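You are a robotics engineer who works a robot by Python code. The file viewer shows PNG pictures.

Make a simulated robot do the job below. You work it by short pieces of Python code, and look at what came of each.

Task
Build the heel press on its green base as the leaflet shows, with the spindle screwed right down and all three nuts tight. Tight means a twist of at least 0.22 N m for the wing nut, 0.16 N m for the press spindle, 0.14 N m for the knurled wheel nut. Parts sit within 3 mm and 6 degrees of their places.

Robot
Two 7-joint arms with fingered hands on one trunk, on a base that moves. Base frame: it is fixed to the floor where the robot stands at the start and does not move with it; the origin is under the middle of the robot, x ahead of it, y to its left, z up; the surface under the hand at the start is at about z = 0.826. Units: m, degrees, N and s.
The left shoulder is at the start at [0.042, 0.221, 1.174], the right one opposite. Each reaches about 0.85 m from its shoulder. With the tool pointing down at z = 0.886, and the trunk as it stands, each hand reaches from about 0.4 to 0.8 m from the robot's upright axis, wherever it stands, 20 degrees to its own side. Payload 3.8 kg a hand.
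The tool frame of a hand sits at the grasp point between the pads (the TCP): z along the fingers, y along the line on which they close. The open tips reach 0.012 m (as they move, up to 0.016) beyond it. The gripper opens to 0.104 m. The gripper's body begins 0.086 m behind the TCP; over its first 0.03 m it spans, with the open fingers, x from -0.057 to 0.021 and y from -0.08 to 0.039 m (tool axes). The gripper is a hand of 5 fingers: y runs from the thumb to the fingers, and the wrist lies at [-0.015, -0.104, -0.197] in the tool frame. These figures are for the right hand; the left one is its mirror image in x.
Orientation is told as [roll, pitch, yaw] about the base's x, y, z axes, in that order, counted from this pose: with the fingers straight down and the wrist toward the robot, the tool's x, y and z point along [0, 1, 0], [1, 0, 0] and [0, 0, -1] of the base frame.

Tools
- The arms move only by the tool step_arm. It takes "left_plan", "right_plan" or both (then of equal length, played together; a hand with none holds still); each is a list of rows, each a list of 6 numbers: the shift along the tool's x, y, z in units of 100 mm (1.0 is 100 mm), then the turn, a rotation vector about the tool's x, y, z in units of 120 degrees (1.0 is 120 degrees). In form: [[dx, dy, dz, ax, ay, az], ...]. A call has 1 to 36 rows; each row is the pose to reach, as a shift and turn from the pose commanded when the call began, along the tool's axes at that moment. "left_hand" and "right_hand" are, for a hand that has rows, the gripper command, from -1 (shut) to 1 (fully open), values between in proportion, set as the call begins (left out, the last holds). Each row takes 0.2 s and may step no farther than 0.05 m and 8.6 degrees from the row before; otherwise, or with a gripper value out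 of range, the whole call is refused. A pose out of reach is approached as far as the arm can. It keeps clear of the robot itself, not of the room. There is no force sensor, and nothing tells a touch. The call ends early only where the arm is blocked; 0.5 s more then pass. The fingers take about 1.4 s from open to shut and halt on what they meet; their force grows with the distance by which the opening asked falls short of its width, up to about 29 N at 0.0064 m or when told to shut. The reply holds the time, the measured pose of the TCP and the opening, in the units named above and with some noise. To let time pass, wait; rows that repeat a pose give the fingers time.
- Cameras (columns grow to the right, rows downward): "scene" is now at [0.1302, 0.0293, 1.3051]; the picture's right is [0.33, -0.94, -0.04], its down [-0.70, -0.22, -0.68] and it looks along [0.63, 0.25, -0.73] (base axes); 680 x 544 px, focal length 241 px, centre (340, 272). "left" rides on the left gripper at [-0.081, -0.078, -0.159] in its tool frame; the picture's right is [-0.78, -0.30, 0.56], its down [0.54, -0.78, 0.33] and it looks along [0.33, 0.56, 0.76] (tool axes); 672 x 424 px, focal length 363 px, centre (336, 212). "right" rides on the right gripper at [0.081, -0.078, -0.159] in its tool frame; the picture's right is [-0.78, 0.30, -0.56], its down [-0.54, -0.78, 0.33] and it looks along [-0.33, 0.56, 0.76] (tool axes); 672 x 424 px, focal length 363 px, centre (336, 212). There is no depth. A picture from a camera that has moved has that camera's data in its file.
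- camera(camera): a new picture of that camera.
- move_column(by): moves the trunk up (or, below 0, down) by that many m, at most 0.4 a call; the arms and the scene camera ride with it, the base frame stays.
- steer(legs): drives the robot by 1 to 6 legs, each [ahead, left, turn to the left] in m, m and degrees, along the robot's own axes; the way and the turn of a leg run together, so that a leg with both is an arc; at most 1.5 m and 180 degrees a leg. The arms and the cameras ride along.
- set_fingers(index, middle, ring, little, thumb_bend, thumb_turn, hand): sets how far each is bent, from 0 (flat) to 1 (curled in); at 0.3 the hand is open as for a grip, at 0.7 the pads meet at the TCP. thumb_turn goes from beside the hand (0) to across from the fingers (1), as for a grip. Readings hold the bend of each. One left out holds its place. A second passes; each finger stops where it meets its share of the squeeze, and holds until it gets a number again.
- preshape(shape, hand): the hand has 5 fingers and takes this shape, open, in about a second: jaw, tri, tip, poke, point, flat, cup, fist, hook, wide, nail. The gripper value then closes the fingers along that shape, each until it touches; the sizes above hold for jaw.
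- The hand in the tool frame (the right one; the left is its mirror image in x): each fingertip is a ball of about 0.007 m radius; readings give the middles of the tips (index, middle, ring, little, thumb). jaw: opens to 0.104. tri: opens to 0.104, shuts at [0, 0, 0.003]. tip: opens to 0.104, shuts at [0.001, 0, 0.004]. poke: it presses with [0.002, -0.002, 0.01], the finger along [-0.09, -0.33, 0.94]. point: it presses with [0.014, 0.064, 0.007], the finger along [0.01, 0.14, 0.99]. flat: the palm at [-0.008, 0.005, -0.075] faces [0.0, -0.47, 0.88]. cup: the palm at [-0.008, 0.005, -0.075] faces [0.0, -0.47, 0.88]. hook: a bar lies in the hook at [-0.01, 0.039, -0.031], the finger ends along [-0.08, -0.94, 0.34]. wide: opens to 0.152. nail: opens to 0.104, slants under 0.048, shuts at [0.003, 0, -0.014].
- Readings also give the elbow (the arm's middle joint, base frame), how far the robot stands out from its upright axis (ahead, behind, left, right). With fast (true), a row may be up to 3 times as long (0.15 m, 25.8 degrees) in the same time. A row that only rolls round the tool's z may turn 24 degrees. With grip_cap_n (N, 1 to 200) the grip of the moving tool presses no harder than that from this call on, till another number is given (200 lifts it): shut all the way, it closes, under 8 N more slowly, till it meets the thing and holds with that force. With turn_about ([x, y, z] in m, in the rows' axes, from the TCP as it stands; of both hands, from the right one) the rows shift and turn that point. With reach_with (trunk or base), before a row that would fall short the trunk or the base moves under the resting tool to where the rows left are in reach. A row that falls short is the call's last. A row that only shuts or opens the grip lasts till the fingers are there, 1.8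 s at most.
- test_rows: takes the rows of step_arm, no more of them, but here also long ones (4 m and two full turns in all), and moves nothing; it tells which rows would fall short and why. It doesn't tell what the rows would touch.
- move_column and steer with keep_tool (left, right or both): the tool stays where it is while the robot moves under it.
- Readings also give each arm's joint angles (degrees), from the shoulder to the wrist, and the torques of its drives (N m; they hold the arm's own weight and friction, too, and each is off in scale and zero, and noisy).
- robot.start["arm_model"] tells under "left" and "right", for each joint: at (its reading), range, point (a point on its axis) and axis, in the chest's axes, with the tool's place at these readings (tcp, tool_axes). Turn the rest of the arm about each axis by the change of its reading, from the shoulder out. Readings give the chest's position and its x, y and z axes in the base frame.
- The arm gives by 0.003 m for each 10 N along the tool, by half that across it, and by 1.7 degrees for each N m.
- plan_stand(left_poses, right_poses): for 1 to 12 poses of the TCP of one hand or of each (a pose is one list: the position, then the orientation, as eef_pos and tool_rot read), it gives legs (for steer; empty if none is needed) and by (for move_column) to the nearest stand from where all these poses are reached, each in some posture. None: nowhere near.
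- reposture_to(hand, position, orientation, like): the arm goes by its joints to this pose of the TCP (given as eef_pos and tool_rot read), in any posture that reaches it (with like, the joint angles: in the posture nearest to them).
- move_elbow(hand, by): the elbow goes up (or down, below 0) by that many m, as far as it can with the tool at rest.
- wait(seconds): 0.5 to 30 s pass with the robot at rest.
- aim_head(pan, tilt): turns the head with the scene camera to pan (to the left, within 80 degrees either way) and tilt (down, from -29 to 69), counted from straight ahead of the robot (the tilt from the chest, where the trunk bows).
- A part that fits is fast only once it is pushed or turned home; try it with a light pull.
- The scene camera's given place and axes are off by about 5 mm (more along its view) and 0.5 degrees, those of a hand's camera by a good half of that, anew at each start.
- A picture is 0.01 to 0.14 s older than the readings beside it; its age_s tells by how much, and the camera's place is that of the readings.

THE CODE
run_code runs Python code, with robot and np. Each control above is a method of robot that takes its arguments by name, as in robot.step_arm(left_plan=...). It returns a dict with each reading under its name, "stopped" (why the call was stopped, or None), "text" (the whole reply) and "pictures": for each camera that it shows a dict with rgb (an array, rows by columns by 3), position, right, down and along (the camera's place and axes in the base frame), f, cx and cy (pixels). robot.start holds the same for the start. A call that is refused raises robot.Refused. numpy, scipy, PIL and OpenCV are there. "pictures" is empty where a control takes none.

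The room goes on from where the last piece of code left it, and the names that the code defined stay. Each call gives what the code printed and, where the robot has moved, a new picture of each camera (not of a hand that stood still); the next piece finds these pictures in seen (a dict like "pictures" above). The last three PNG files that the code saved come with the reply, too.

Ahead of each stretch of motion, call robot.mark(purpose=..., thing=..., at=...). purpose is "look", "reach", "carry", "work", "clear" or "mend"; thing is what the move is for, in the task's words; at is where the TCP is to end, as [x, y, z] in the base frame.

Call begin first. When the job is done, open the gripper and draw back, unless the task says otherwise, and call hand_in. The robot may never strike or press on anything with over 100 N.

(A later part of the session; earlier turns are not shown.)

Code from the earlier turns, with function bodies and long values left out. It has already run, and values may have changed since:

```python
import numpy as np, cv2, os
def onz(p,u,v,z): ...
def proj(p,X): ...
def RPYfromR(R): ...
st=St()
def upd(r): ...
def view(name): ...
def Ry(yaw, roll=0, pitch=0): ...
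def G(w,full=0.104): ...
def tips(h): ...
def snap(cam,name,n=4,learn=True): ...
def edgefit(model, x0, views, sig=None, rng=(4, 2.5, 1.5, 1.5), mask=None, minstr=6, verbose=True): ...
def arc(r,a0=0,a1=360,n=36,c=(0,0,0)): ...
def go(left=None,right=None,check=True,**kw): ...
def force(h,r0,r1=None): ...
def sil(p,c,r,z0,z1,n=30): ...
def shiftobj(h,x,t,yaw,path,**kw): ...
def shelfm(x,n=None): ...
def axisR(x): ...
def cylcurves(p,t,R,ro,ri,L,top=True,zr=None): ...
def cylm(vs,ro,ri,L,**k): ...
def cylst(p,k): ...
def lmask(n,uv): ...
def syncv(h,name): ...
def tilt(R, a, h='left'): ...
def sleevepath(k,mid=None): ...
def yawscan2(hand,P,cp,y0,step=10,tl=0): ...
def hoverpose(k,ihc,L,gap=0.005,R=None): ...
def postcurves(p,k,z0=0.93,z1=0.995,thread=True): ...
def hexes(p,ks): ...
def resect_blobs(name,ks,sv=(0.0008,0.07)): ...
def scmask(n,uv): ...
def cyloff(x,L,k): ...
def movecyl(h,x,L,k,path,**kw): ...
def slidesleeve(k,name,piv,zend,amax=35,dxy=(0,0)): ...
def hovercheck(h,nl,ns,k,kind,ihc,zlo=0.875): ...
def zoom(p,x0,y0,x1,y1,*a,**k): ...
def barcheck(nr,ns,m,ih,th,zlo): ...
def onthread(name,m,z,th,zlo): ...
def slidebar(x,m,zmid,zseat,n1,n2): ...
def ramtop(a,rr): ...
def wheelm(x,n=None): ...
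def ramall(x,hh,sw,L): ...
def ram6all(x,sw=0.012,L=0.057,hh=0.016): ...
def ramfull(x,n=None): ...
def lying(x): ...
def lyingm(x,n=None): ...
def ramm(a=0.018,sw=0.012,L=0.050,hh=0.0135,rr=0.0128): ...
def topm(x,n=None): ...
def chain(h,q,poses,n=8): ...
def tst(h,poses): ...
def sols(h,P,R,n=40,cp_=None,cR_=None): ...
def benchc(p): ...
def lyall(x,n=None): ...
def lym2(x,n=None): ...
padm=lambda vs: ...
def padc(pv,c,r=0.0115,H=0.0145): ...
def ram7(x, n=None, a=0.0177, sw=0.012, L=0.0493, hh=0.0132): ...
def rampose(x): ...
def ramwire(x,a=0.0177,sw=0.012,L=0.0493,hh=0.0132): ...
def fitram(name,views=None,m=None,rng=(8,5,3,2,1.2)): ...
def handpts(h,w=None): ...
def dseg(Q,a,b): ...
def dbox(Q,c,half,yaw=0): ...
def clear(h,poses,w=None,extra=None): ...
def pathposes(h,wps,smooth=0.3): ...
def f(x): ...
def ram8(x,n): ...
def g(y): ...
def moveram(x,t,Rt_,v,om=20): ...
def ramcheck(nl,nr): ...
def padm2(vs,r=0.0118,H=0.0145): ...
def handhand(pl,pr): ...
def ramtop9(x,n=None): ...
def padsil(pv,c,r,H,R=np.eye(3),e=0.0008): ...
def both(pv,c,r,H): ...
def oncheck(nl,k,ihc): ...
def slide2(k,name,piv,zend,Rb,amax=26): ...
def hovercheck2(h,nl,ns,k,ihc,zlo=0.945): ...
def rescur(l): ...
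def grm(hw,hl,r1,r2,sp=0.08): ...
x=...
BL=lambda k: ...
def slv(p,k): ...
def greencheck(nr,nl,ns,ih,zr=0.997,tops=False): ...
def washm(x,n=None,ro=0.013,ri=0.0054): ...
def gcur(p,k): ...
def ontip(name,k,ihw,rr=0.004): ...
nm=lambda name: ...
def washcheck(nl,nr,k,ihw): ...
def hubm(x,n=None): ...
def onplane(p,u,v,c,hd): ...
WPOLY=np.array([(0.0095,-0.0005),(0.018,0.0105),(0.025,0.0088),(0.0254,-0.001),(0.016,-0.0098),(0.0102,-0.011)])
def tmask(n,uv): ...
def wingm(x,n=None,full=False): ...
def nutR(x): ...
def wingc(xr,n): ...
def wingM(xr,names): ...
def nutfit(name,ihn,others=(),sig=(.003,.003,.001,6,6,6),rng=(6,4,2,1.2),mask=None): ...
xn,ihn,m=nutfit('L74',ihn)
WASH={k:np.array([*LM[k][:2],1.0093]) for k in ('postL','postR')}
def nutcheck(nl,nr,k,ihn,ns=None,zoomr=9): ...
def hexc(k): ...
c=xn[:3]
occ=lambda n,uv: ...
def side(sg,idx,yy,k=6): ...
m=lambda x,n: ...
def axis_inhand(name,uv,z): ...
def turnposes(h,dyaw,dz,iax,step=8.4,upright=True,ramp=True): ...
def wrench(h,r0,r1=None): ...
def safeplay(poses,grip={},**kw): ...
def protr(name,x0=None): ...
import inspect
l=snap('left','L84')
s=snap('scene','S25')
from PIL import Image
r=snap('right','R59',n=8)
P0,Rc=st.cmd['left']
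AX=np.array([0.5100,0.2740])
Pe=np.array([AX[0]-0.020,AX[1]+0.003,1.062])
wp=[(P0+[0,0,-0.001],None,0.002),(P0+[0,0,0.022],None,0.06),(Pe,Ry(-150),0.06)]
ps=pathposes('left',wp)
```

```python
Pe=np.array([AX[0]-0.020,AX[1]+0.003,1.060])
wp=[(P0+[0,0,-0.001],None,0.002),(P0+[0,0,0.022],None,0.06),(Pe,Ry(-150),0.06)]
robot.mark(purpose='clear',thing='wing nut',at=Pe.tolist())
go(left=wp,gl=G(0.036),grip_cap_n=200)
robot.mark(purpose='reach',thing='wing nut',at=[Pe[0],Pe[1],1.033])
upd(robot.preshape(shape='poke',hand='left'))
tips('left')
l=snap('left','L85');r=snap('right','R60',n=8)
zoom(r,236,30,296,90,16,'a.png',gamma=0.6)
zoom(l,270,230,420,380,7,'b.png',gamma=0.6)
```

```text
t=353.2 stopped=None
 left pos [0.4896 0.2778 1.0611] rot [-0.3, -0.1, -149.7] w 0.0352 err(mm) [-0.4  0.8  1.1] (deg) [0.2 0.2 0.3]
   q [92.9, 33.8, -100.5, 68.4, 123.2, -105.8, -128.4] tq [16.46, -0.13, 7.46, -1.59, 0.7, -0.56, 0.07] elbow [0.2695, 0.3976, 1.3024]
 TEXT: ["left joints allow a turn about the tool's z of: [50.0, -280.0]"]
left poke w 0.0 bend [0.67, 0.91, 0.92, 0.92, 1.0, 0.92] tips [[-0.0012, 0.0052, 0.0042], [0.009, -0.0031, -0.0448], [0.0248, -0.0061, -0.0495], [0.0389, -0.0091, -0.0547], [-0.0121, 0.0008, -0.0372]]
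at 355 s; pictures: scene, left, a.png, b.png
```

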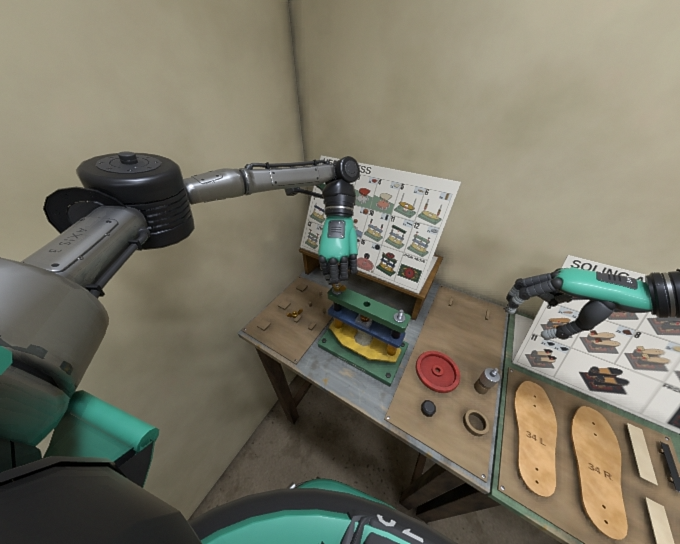

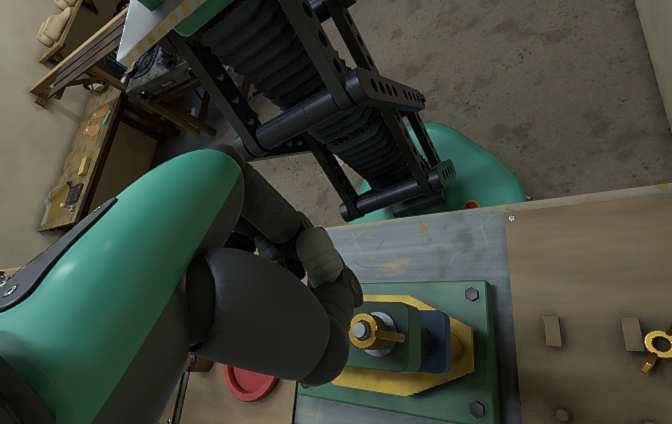

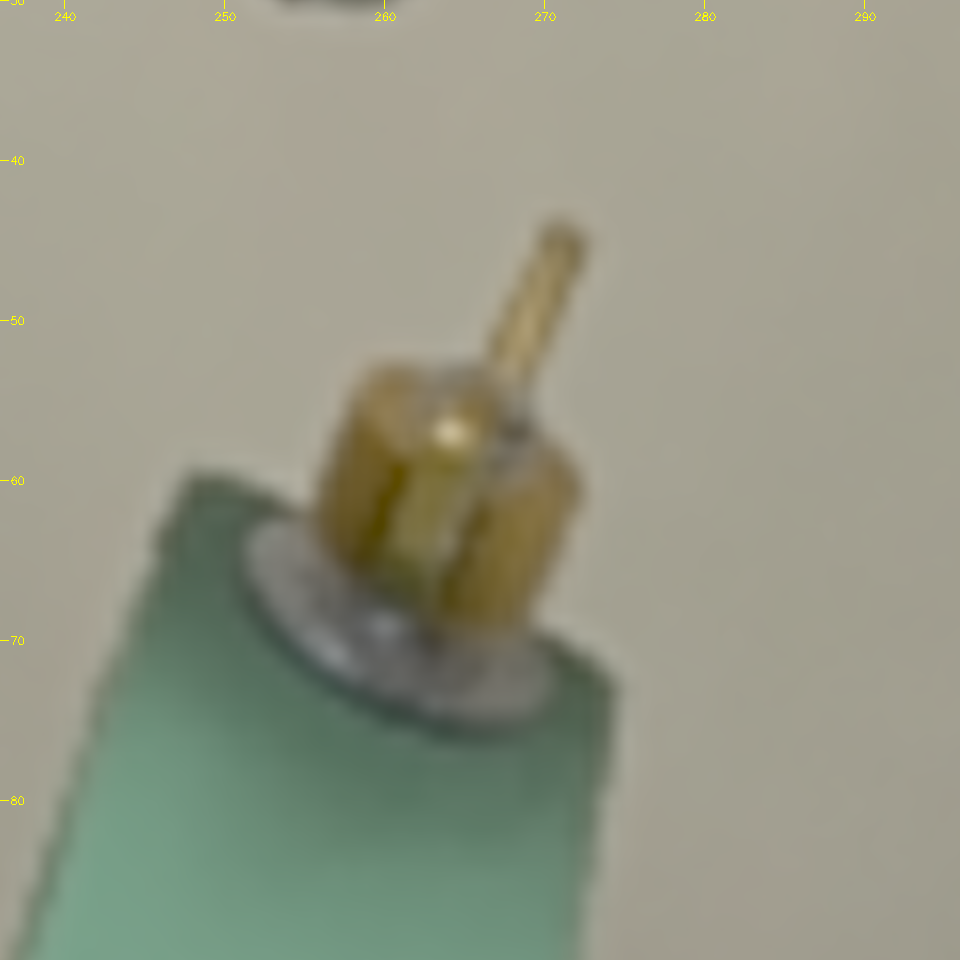

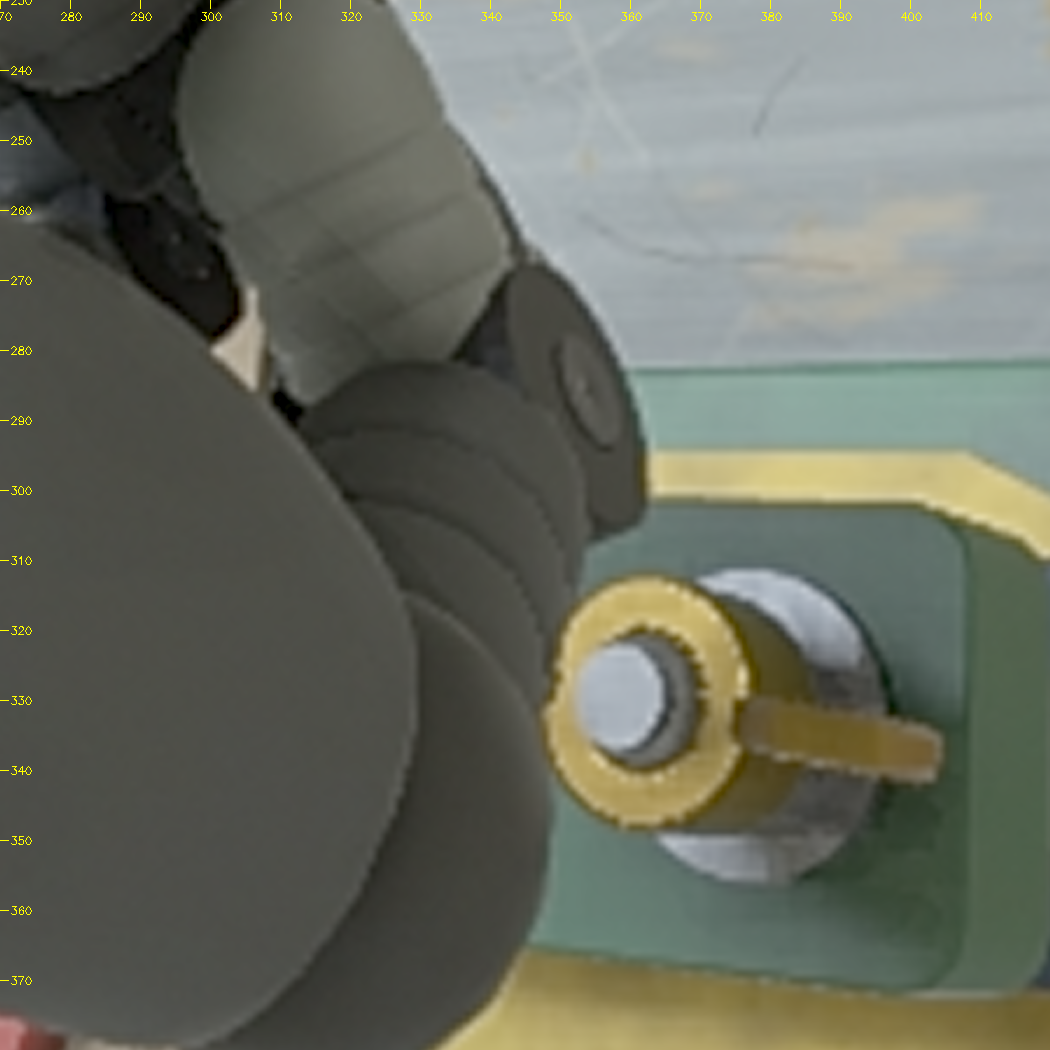

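```python
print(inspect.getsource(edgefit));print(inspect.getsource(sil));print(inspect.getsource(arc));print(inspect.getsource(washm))
l=view('L85')
c=onz(l,(358.7,329.7),1.0306);print(c)
az=np.degrees(np.arctan2(*(l['position']-c)[[1,0]]));print(az)
def nm(x,n):
    c=np.array([x[0],x[1],0])
    return [arc(x[5],c=c+[0,0,1.0306],n=40),
            arc(x[6],az+25,az+140,20,c=c+[0,0,x[2]]),arc(x[6],az-140,az-25,20,c=c+[0,0,x[2]]),
            arc(x[6],az+25,az+75,10,c=c+[0,0,x[3]]),arc(x[6],az-75,az-25,10,c=c+[0,0,x[3]]),
            arc(x[7],az+30,az+110,14,c=c+[x[8],x[9],x[4]]),arc(x[7],az-110,az-30,14,c=c+[x[8],x[9],x[4]])]
x=edgefit(nm,[c[0],c[1],1.027,1.015,1.0093,0.004,0.01,0.0135,0,0],{'L85':l},sig=[.002,.002,.003,.003,.002,.0005,.0005,.001,.0003,.0003],rng=(3,2,1.2))
print(np.round(x,4))
zoom(l,335,295,410,370,13,'b.png',gamma=0.6,marks=nm(x,0))
```

```text
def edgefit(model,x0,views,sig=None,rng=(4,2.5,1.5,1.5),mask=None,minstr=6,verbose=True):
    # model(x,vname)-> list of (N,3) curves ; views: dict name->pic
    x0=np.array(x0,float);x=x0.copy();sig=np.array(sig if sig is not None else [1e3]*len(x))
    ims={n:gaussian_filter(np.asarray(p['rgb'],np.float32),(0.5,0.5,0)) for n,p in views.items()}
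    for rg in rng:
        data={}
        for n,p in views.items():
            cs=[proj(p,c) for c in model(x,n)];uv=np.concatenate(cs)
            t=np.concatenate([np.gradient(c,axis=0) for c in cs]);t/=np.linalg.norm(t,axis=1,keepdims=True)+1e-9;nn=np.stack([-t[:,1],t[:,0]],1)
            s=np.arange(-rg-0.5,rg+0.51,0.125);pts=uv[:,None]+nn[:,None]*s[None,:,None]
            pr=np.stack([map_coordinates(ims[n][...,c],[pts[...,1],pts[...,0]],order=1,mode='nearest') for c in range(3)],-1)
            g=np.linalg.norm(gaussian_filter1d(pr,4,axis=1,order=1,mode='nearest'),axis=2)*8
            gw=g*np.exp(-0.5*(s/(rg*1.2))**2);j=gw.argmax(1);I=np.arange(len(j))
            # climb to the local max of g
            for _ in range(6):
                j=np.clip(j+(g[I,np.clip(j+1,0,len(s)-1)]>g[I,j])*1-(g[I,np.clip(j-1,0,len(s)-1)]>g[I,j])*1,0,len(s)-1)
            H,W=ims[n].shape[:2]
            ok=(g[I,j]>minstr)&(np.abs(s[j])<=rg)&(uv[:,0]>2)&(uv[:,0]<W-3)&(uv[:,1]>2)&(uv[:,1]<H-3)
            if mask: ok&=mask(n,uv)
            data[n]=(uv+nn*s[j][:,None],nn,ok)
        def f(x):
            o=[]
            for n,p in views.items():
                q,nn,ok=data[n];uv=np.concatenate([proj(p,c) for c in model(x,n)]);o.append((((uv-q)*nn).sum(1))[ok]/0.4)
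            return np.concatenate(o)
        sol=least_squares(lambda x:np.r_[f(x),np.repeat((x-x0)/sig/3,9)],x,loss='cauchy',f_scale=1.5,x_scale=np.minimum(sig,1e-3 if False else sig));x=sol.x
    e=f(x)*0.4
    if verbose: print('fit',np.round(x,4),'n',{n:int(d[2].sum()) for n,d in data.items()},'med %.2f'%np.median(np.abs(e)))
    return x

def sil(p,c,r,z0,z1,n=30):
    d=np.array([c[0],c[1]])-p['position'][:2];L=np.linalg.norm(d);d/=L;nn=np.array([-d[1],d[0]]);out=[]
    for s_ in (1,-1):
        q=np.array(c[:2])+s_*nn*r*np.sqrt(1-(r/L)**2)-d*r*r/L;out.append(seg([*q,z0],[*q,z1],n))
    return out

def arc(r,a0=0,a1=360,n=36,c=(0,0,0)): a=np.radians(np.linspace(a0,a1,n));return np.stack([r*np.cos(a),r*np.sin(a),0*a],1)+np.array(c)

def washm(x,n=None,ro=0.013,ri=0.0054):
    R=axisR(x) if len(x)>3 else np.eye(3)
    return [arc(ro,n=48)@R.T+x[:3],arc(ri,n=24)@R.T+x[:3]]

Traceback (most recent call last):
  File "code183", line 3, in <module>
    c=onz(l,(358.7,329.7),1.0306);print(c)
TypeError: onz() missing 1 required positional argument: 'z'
at 355 s; pictures: none, as the robot has not moved
```

```python
c=onz(l,358.7,329.7,1.0306);print(c)
az=np.degrees(np.arctan2(*(l['position']-c)[[1,0]]));print(az)
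def nm(x,n):
    c=np.array([x[0],x[1],0])
    return [arc(x[5],c=c+[0,0,1.0306],n=40),
            arc(x[6],az+25,az+140,20,c=c+[0,0,x[2]]),arc(x[6],az-140,az-25,20,c=c+[0,0,x[2]]),
            arc(x[6],az+25,az+75,10,c=c+[0,0,x[3]]),arc(x[6],az-75,az-25,10,c=c+[0,0,x[3]]),
            arc(x[7],az+30,az+110,14,c=c+[x[8],x[9],x[4]]),arc(x[7],az-110,az-30,14,c=c+[x[8],x[9],x[4]])]
x=edgefit(nm,[c[0],c[1],1.027,1.015,1.0093,0.004,0.01,0.0135,0,0],{'L85':l},sig=[.002,.002,.003,.003,.002,.0005,.0005,.001,.0003,.0003],rng=(3,2,1.2))
print(np.round(x,4))
zoom(l,335,295,410,370,13,'b.png',gamma=0.6,marks=nm(x,0))
```

```text
[0.51026899 0.27506656 1.0306    ]
87.56752694484419
fit [5.1010e-01 2.7480e-01 1.0264e+00 1.0138e+00 1.0082e+00 4.0000e-03
 9.5000e-03 1.2800e-02 3.0000e-04 0.0000e+00] n {'L85': 125} med 0.15
[5.1010e-01 2.7480e-01 1.0264e+00 1.0138e+00 1.0082e+00 4.0000e-03
 9.5000e-03 1.2800e-02 3.0000e-04 0.0000e+00]
at 355 s; pictures: b.png
```

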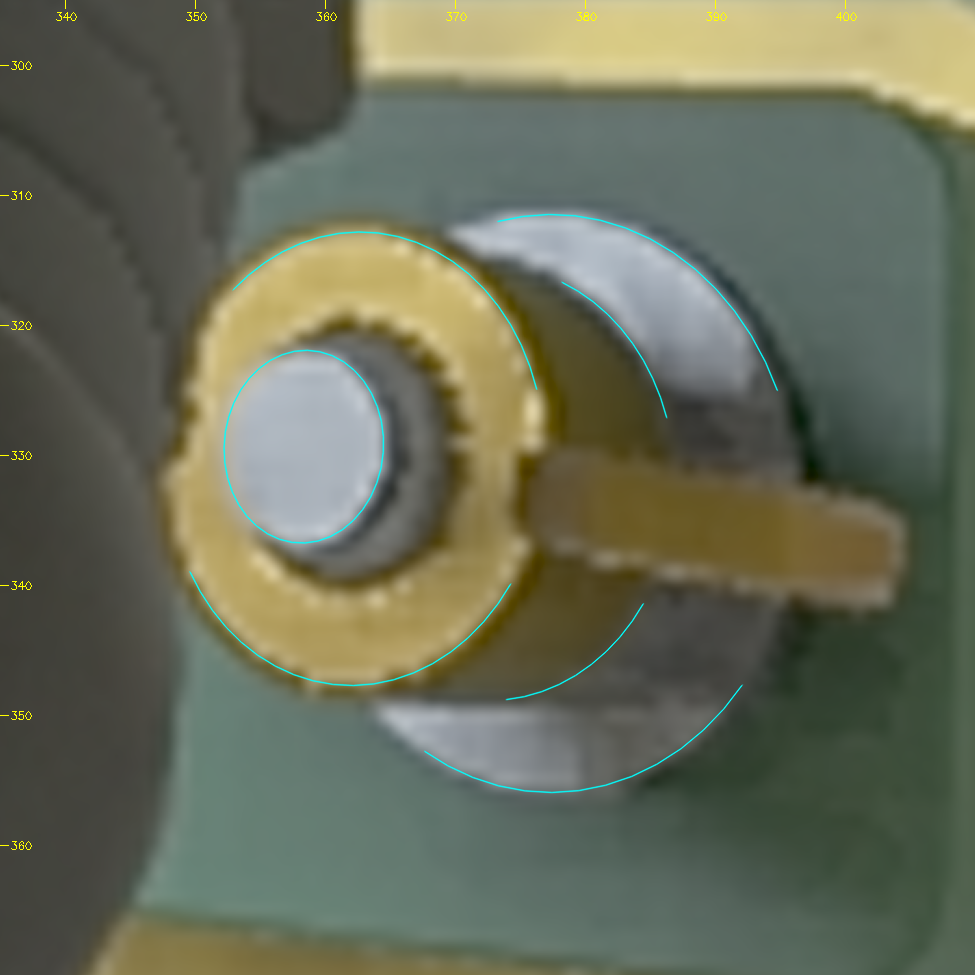

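```python
AX=np.array([0.5101,0.2748]);ERR=np.array([-0.0004,0.0008,0.0011])
def orbitpose(h,ax,az,z,R,rho=0.022):
    tip=st.poketip[h]
    return (np.array([ax[0]+rho*np.cos(np.radians(az)),ax[1]+rho*np.sin(np.radians(az)),z])-R@tip-ERR,R)
st.poketip={'left':np.array(st.r['left_fingertips'][0])}
def orbit(h,ax,az0,az1,z0,z1,R,step=24,rho=0.022,rampin=True):
    n=int(np.ceil(abs(az1-az0)/step))+1;w=np.ones(n);w[-1]=0.5
    if rampin: w[0]=0.5
    u=np.cumsum(w)/w.sum()
    return [orbitpose(h,ax,az0+(az1-az0)*k,z0+(z1-z0)*k,R,rho) for k in u]
Rk=Ry(-150)
Pc=st.cmd['left'][0];print(Pc+Rk@st.poketip['left']+ERR)
ps=[orbitpose('left',AX,a,z,Rk,rho) for a,z,rho in [(178,1.052,0.0235),(174,1.043,0.0225),(166,1.034,0.022),(152,1.029,0.022)]]
ps+=orbit('left',AX,152,-434,1.028,1.026,Rk,rampin=False)
print(len(ps),np.round(ps[0][0]-Pc,4))
robot.mark(purpose='work',thing='wing nut',at=ps[-1][0].tolist())
r0=dict(st.r)
safeplay({'left':ps})
st.az=-434;st.zf=1.026
tips('left');print(force('left',r0))
l=snap('left','L86');r=snap('right','R61',n=8)
zoom(r,236,30,296,90,16,'a.png',gamma=0.6)
zoom(l,290,230,440,380,7,'b.png',gamma=0.6)
```

```text
[0.48449667 0.27623923 1.0569    ]
30 [ 0.0021 -0.0006 -0.0049]
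t=361.3 stopped=None
 left pos [0.5229 0.2535 1.0287] rot [-0.3, -0.1, -149.8] w 0.0000 err(mm) [ 1.2 -0.9 -0.4] (deg) [0.2 0.2 0.2]
   q [88.8, 23.8, -100.0, 55.1, 121.3, -105.6, -132.2] tq [16.48, 0.07, 6.28, -0.61, 0.94, -0.73, 0.06] elbow [0.3014, 0.3579, 1.2819]
 TEXT: ["left joints allow a turn about the tool's z of: [50.0, -280.0]"]
left poke w 0.0 bend [0.71, 0.93, 0.95, 0.96, 1.0, 1.0] tips [[-0.0035, -0.0025, 0.0025], [0.0088, -0.0034, -0.0467], [0.0252, -0.0066, -0.0556], [0.0377, -0.0078, -0.0613], [-0.0059, -0.0042, -0.0412]]
[2.  0.9 0.5]
at 361 s; pictures: scene, left, a.png, b.png
```

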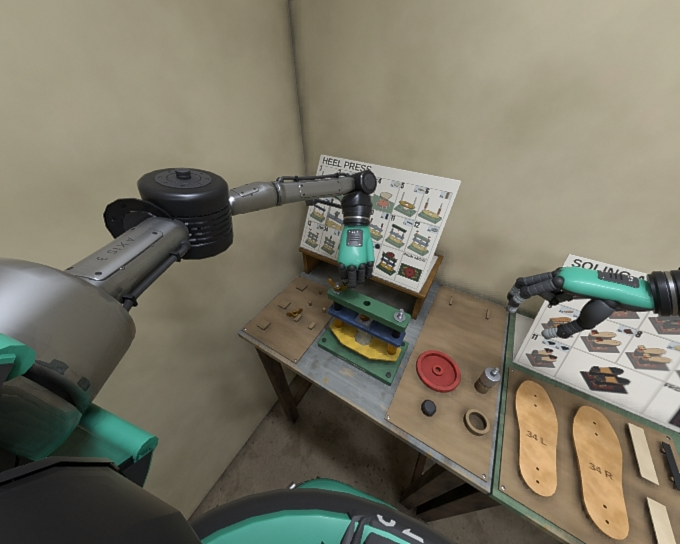

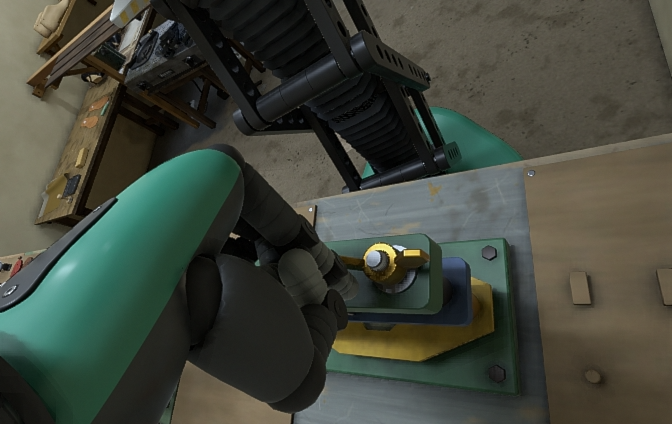

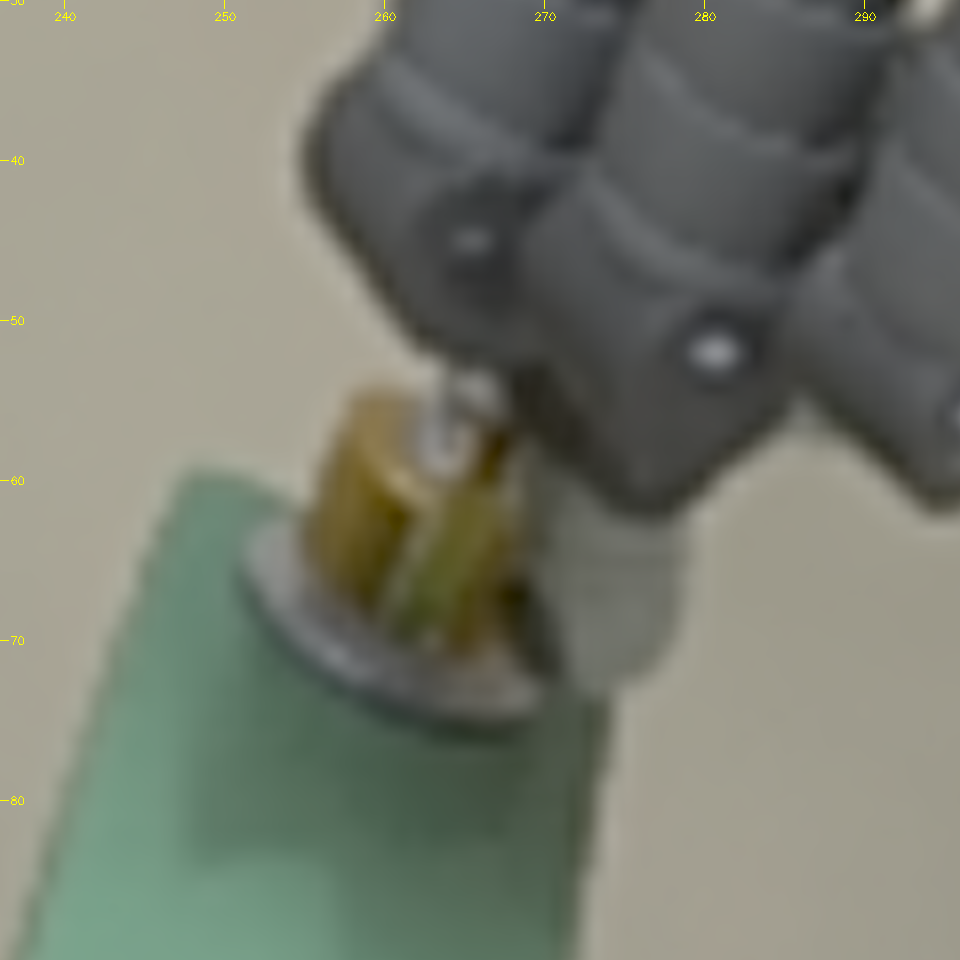

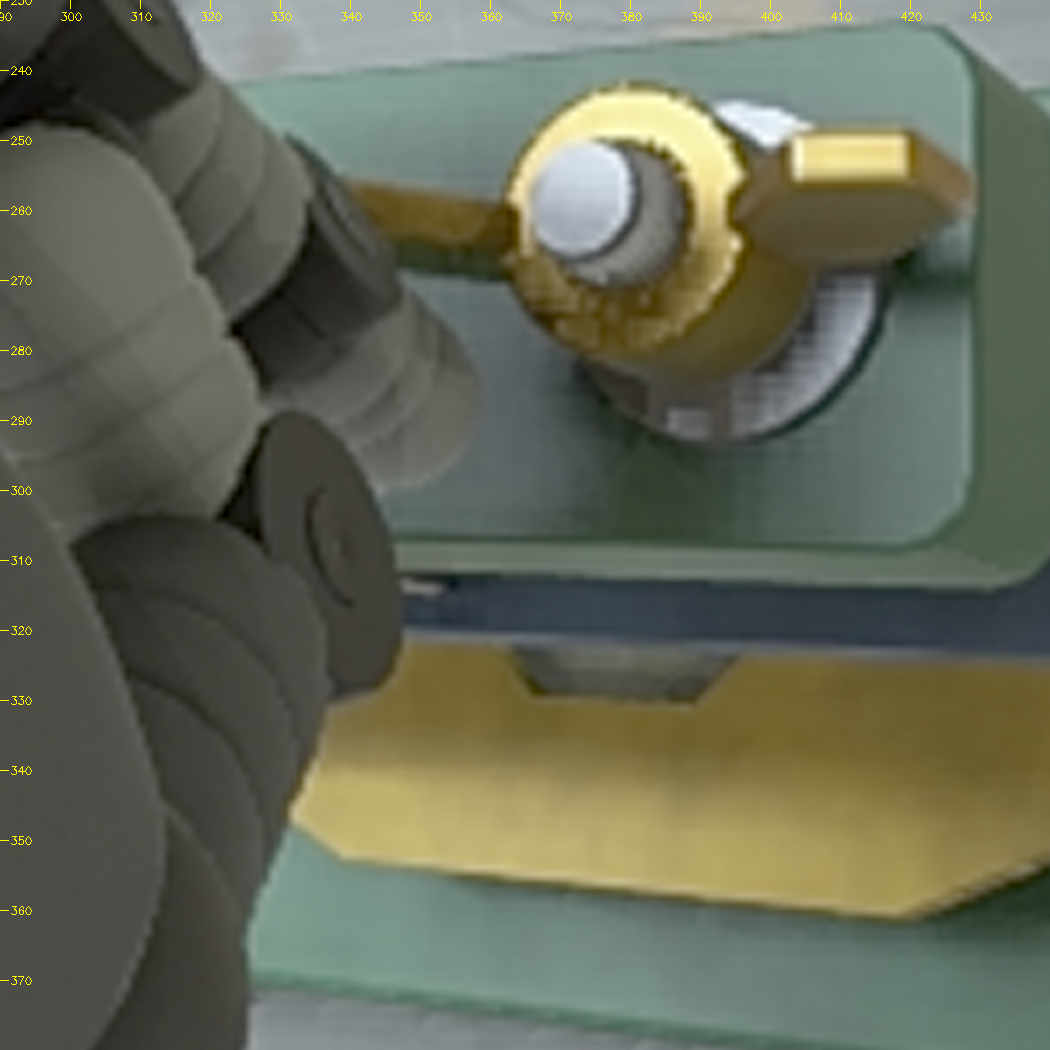

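```python
def nutmeas(name,px,hd,z0,ztop=1.0306,show='b.png'):
    l=view(name);c=onz(l,px[0],px[1],ztop)
    az=np.degrees(np.arctan2(*(l['position']-c)[[1,0]]))
    def free(a0,a1,n):
        a=np.linspace(a0,a1,n);return a
    def nm(x,n):
        c=np.array([x[0],x[1],0]);out=[arc(0.004,c=c+[0,0,ztop],n=40)]
        for s_ in (0,180):
            out.append(arc(0.0096,hd+s_+25,hd+s_+155,22,c=c+[0,0,x[2]]))
        return out
    x=edgefit(nm,[c[0],c[1],z0],{name:l},sig=[.002,.002,.003],rng=(3,2,1.2),verbose=False)
    wm=wingM([x[0],x[1],x[2],hd,0,0],[name]);m2=lambda y,n:wm([x[0],x[1],x[2],y[0],0,0],n)[3:]
    y=edgefit(m2,[hd],{name:l},sig=[10],rng=(5,3,1.5),verbose=False)
    u=proj(l,np.array([x[0],x[1],x[2]]))
    zoom(l,u[0]-55,u[1]-45,u[0]+55,u[1]+45,10,show,gamma=0.6,marks=nm(x,0)+m2(y,name))
    print(name,'axis',np.round(x[:2],4),'hub top %.4f'%x[2],'protr %.2f'%((ztop-x[2])*1000),'heading %.1f'%y[0])
    return x,y[0]
x5,h5=nutmeas('L85',(358.7,329.7),83,1.0264,show='a.png')
x6,h6=nutmeas('L86',(373,258.7),100,1.0244)
```

```text
L85 axis [0.5101 0.2747] hub top 1.0263 protr 4.34 heading 86.0
L86 axis [0.5102 0.2745] hub top 1.0242 protr 6.44 heading 94.2
at 361 s; pictures: a.png, b.png
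```

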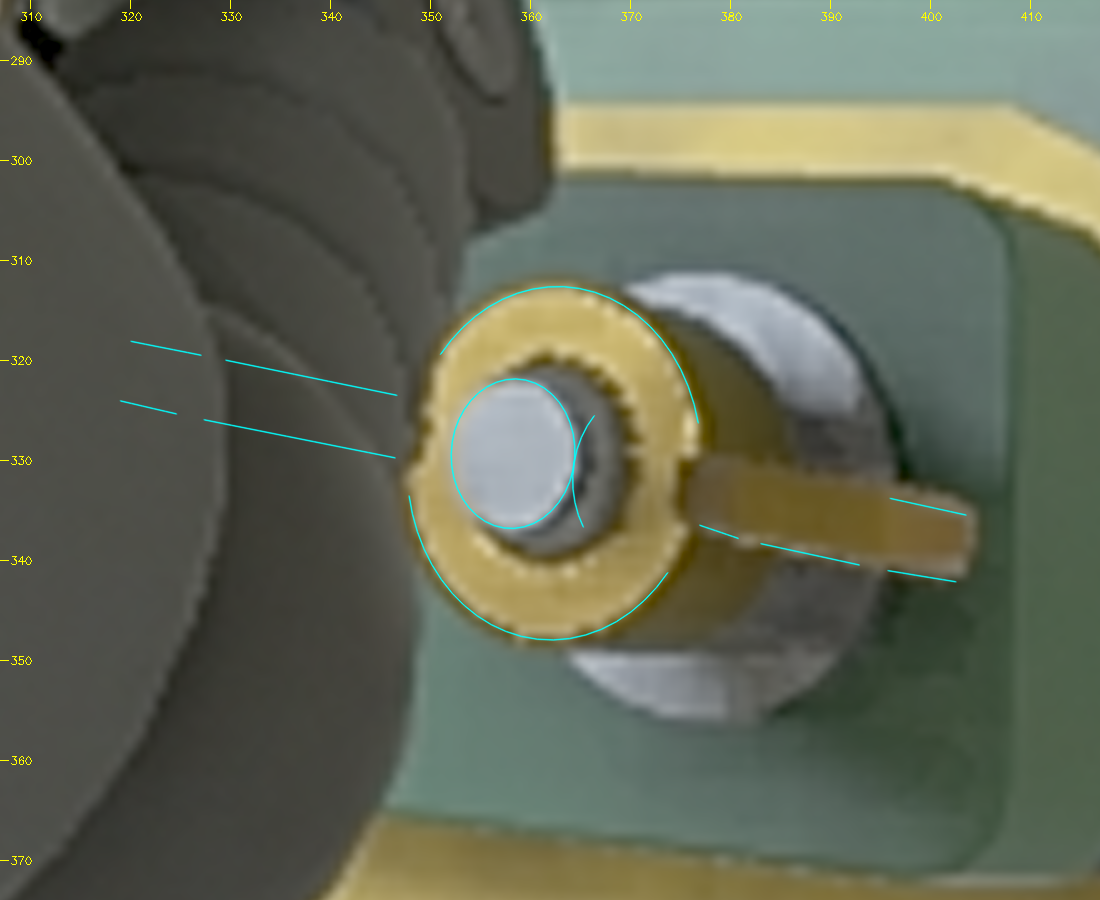

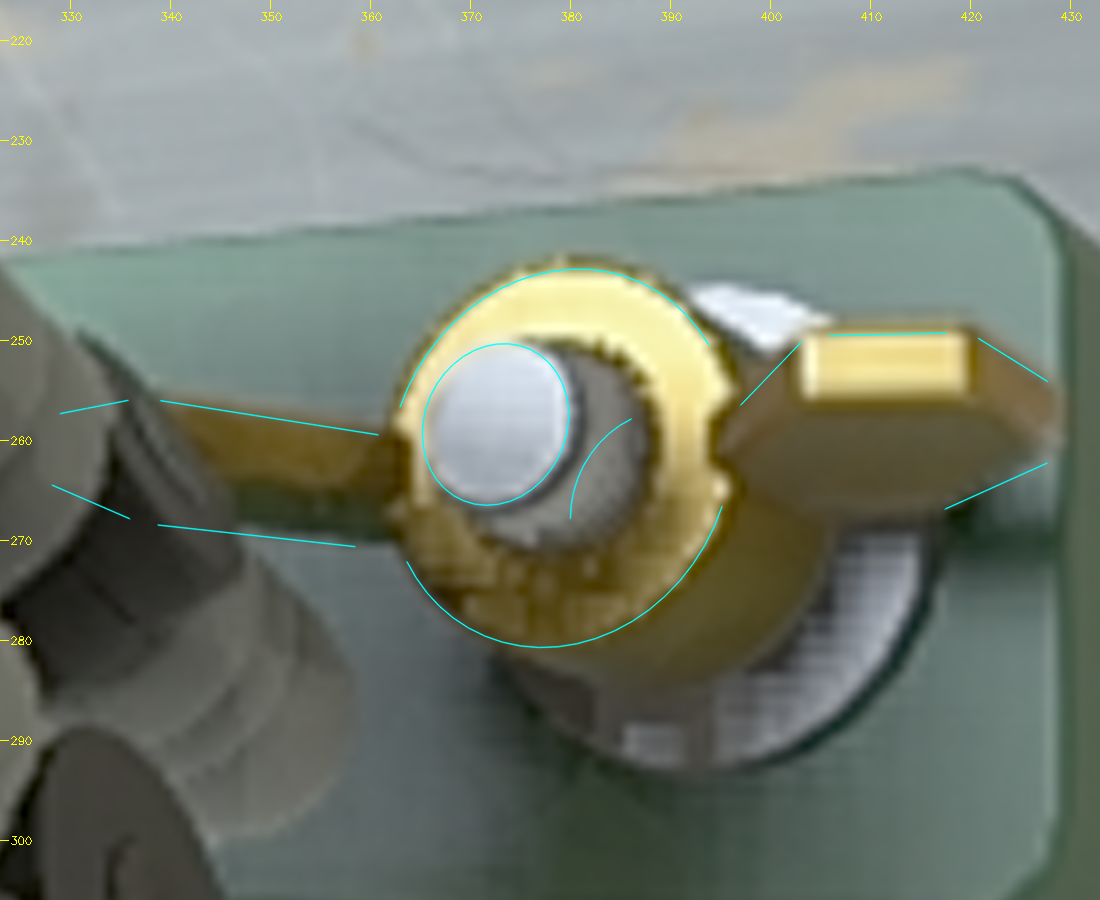

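```python
st.poketip['left']=np.array(st.r['left_fingertips'][0]);ERR=np.array([0.0003,0.0,0.0])
AX=np.array([0.5102,0.2746])
tw=st.cmd['left'][0]+Rk@st.poketip['left']+ERR;d=tw[:2]-AX;a0=np.degrees(np.arctan2(d[1],d[0]));print(tw,a0,np.linalg.norm(d))
ps=[orbitpose('left',AX,a0-8,1.0265,Rk,0.0235)]+orbit('left',AX,a0-8,-62-540,1.0265,1.0248,Rk,rampin=False)
print(len(ps))
r0=dict(st.r)
safeplay({'left':ps})
st.az=-62-540
tips('left');print(force('left',r0))
l=snap('left','L87');r=snap('right','R62',n=8)
zoom(r,236,30,296,90,16,'a.png',gamma=0.6)
u=proj(l,np.array([*AX,1.0306]))
x7,h7=nutmeas('L87',u,95,1.022)
```

```text
[0.52238242 0.2586941  1.0266    ] -52.55129308384839 0.020035191884645438
25
t=367.0 stopped=None
 left pos [0.4979 0.2902 1.0289] rot [-0.3, -0.1, -149.8] w 0.0000 err(mm) [-1.3  0.5  1.6] (deg) [0.2 0.2 0.2]
   q [90.5, 31.5, -102.2, 62.6, 121.8, -104.7, -133.3] tq [17.8, 1.08, 7.58, -1.16, 0.34, -0.06, -0.02] elbow [0.28, 0.3882, 1.287]
 TEXT: ["left joints allow a turn about the tool's z of: [50.0, -280.0]"]
left poke w 0.0 bend [0.69, 0.93, 0.95, 0.96, 1.0, 1.0] tips [[-0.0018, 0.004, 0.0036], [0.0088, -0.0034, -0.0467], [0.0252, -0.0066, -0.0556], [0.0377, -0.0078, -0.0613], [-0.0058, -0.0027, -0.0407]]
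[-4.4 -1.9 -0.5]
L87 axis [0.5126 0.2752] hub top 1.0207 protr 9.86 heading 96.6
at 368 s; pictures: scene, left, a.png, b.png
```

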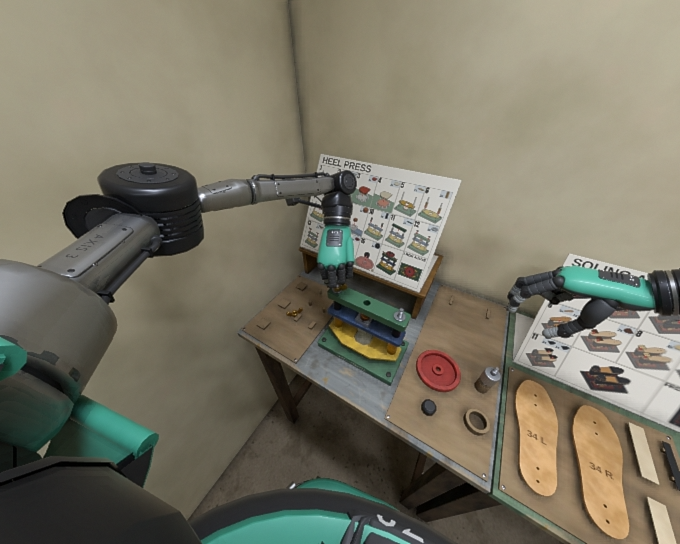

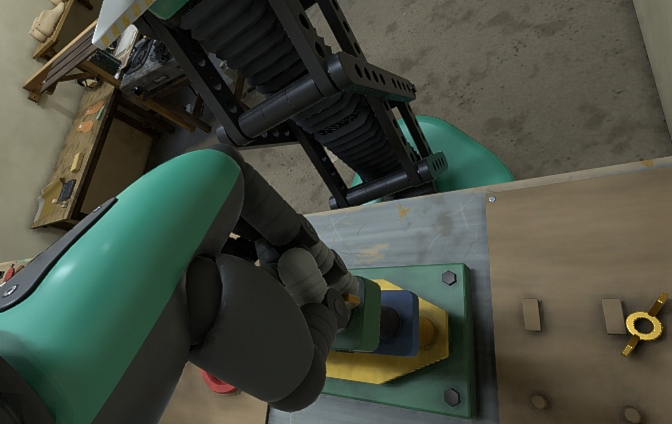

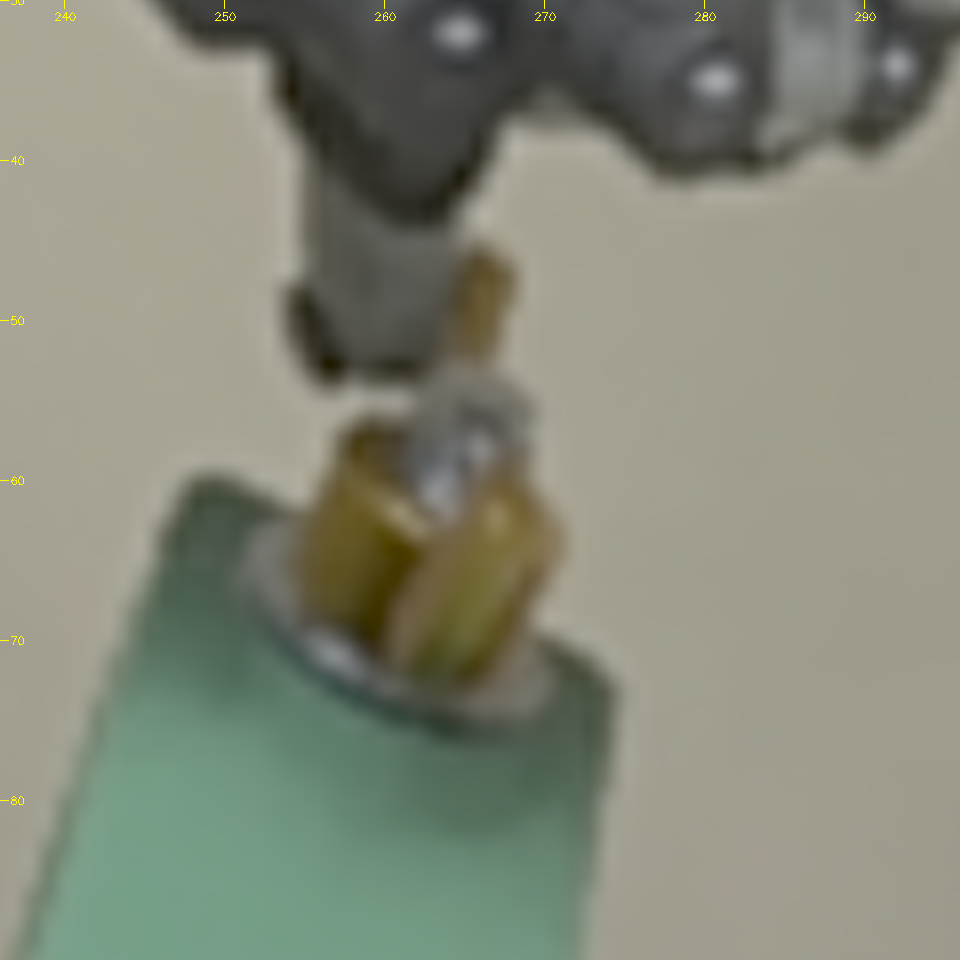

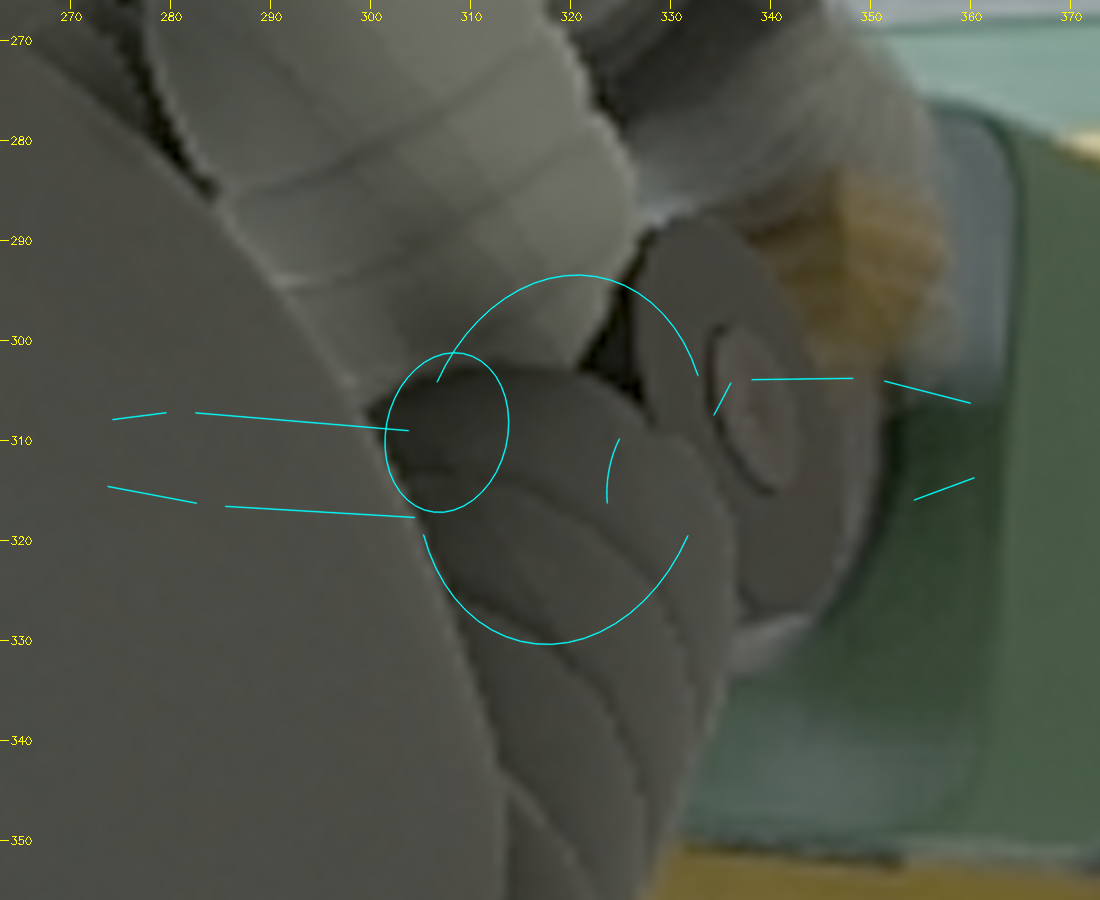

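```python
r=snap('right','R62',n=8);l=snap('left','L87');tips('left');print(st.r['t'],force('left',r0),st.r['left_eef_pos'])
a=[zoom(view(n),244,38,284,82,12,None,gamma=0.6) for n in ('R60','R61','R62')]
Image.fromarray(np.hstack(a)).save('a.png')
zoom(l,290,230,440,380,7,'b.png',gamma=0.6)
```

```text
left poke w 0.0 bend [0.69, 0.93, 0.95, 0.96, 1.0, 1.0] tips [[-0.0018, 0.004, 0.0036], [0.0088, -0.0034, -0.0467], [0.0252, -0.0066, -0.0556], [0.0377, -0.0078, -0.0613], [-0.0058, -0.0027, -0.0407]]
367.0 [-4.4 -1.9 -0.5] [0.4979, 0.2902, 1.0289]
at 368 s; pictures: a.png, b.png
```

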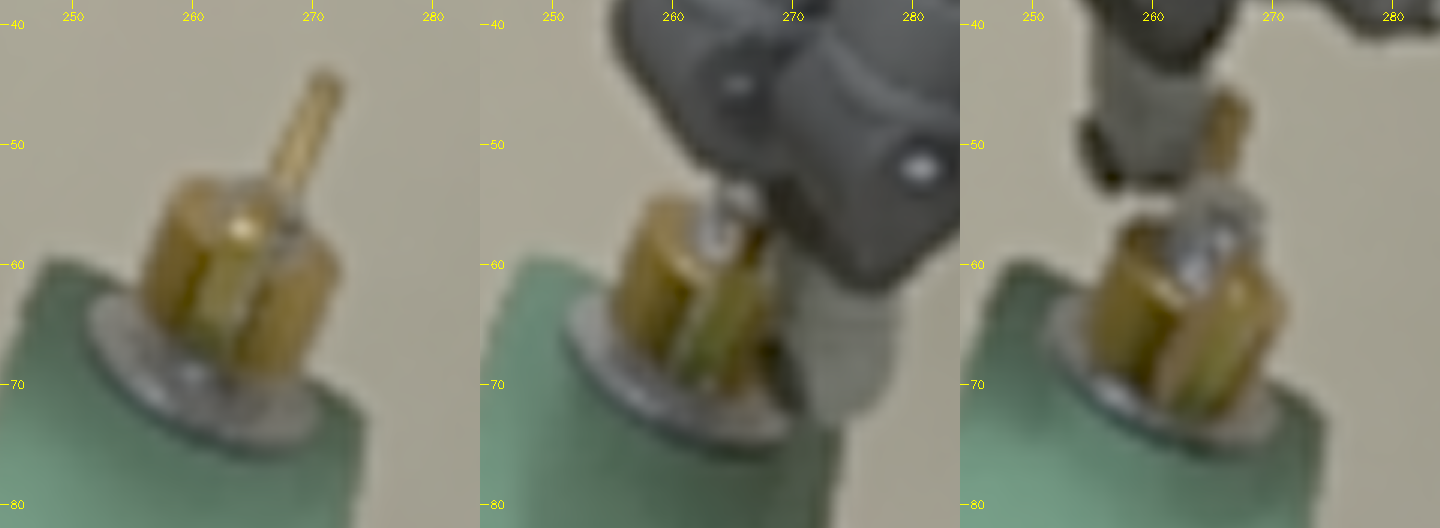

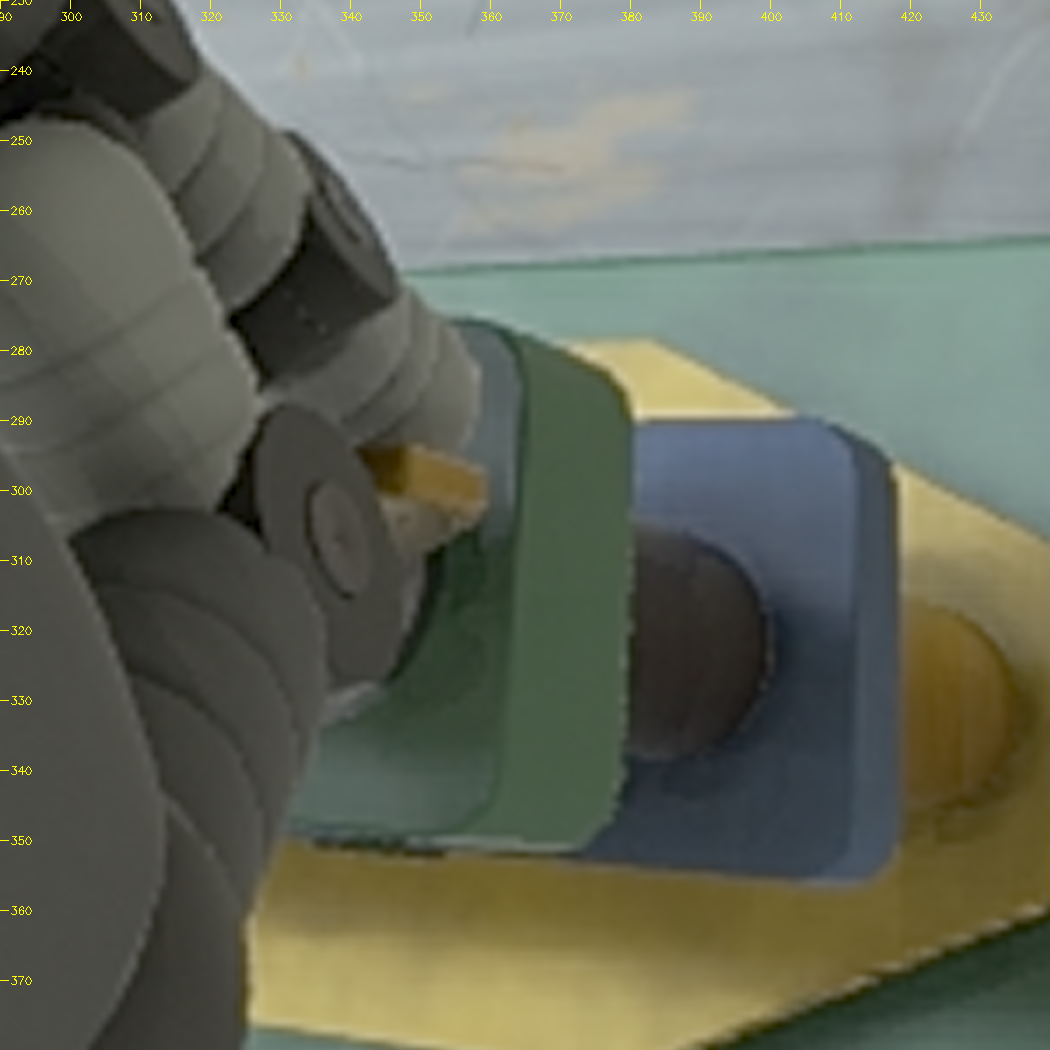

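```python
l=view('L86');c=np.array([0.5102,0.2745,0]);az=np.degrees(np.arctan2(*(l['position']-c)[[1,0]]));print(az,l['position'])
def gm(x,n):
    c=np.array([x[0],x[1],0])
    return [arc(x[5],c=c+[0,0,1.0306],n=40),
            arc(x[6],az+50,az+170,20,c=c+[0,0,x[2]]),arc(x[6],az-120,az-30,20,c=c+[0,0,x[2]]),
            arc(x[8],az-65,az+5,24,c=c+[0,0,x[3]]),
            arc(x[7],az-75,az+20,24,c=c+[x[9],x[10],x[4]]),arc(x[7],az+75,az+110,10,c=c+[x[9],x[10],x[4]])]
x=edgefit(gm,[c[0],c[1],1.0242,1.012,1.0087,0.004,0.0096,0.013,0.01,0,0],{'L86':l},sig=[.002,.002,.003,.003,.002,.0005,.0005,.0005,.0001,.0002,.0002],rng=(2,1.5,1.0),minstr=3)
print(np.round(x*1000,2))
zoom(l,355,235,425,300,15,'b.png',gamma=0.7,marks=gm(x,0))
zoom(l,355,235,425,300,15,'a.png',gamma=0.7)
q=robot.camera(camera='left');print(q.keys())
```

```text
66.39408789198286 [0.54774256 0.36040735 1.1824257 ]
fit [ 5.1020e-01  2.7460e-01  1.0243e+00  1.0096e+00  1.0083e+00  4.0000e-03
  9.6000e-03  1.2900e-02  1.0000e-02 -1.0000e-04  0.0000e+00] n {'L86': 135} med 0.19
[ 5.10180e+02  2.74580e+02  1.02429e+03  1.00957e+03  1.00830e+03
  3.96000e+00  9.57000e+00  1.29100e+01  1.00000e+01 -9.00000e-02
  4.00000e-02]
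dict_keys(['stopped', 'text', 'taken', 'pictures'])
at 368 s; pictures: b.png, a.png
```

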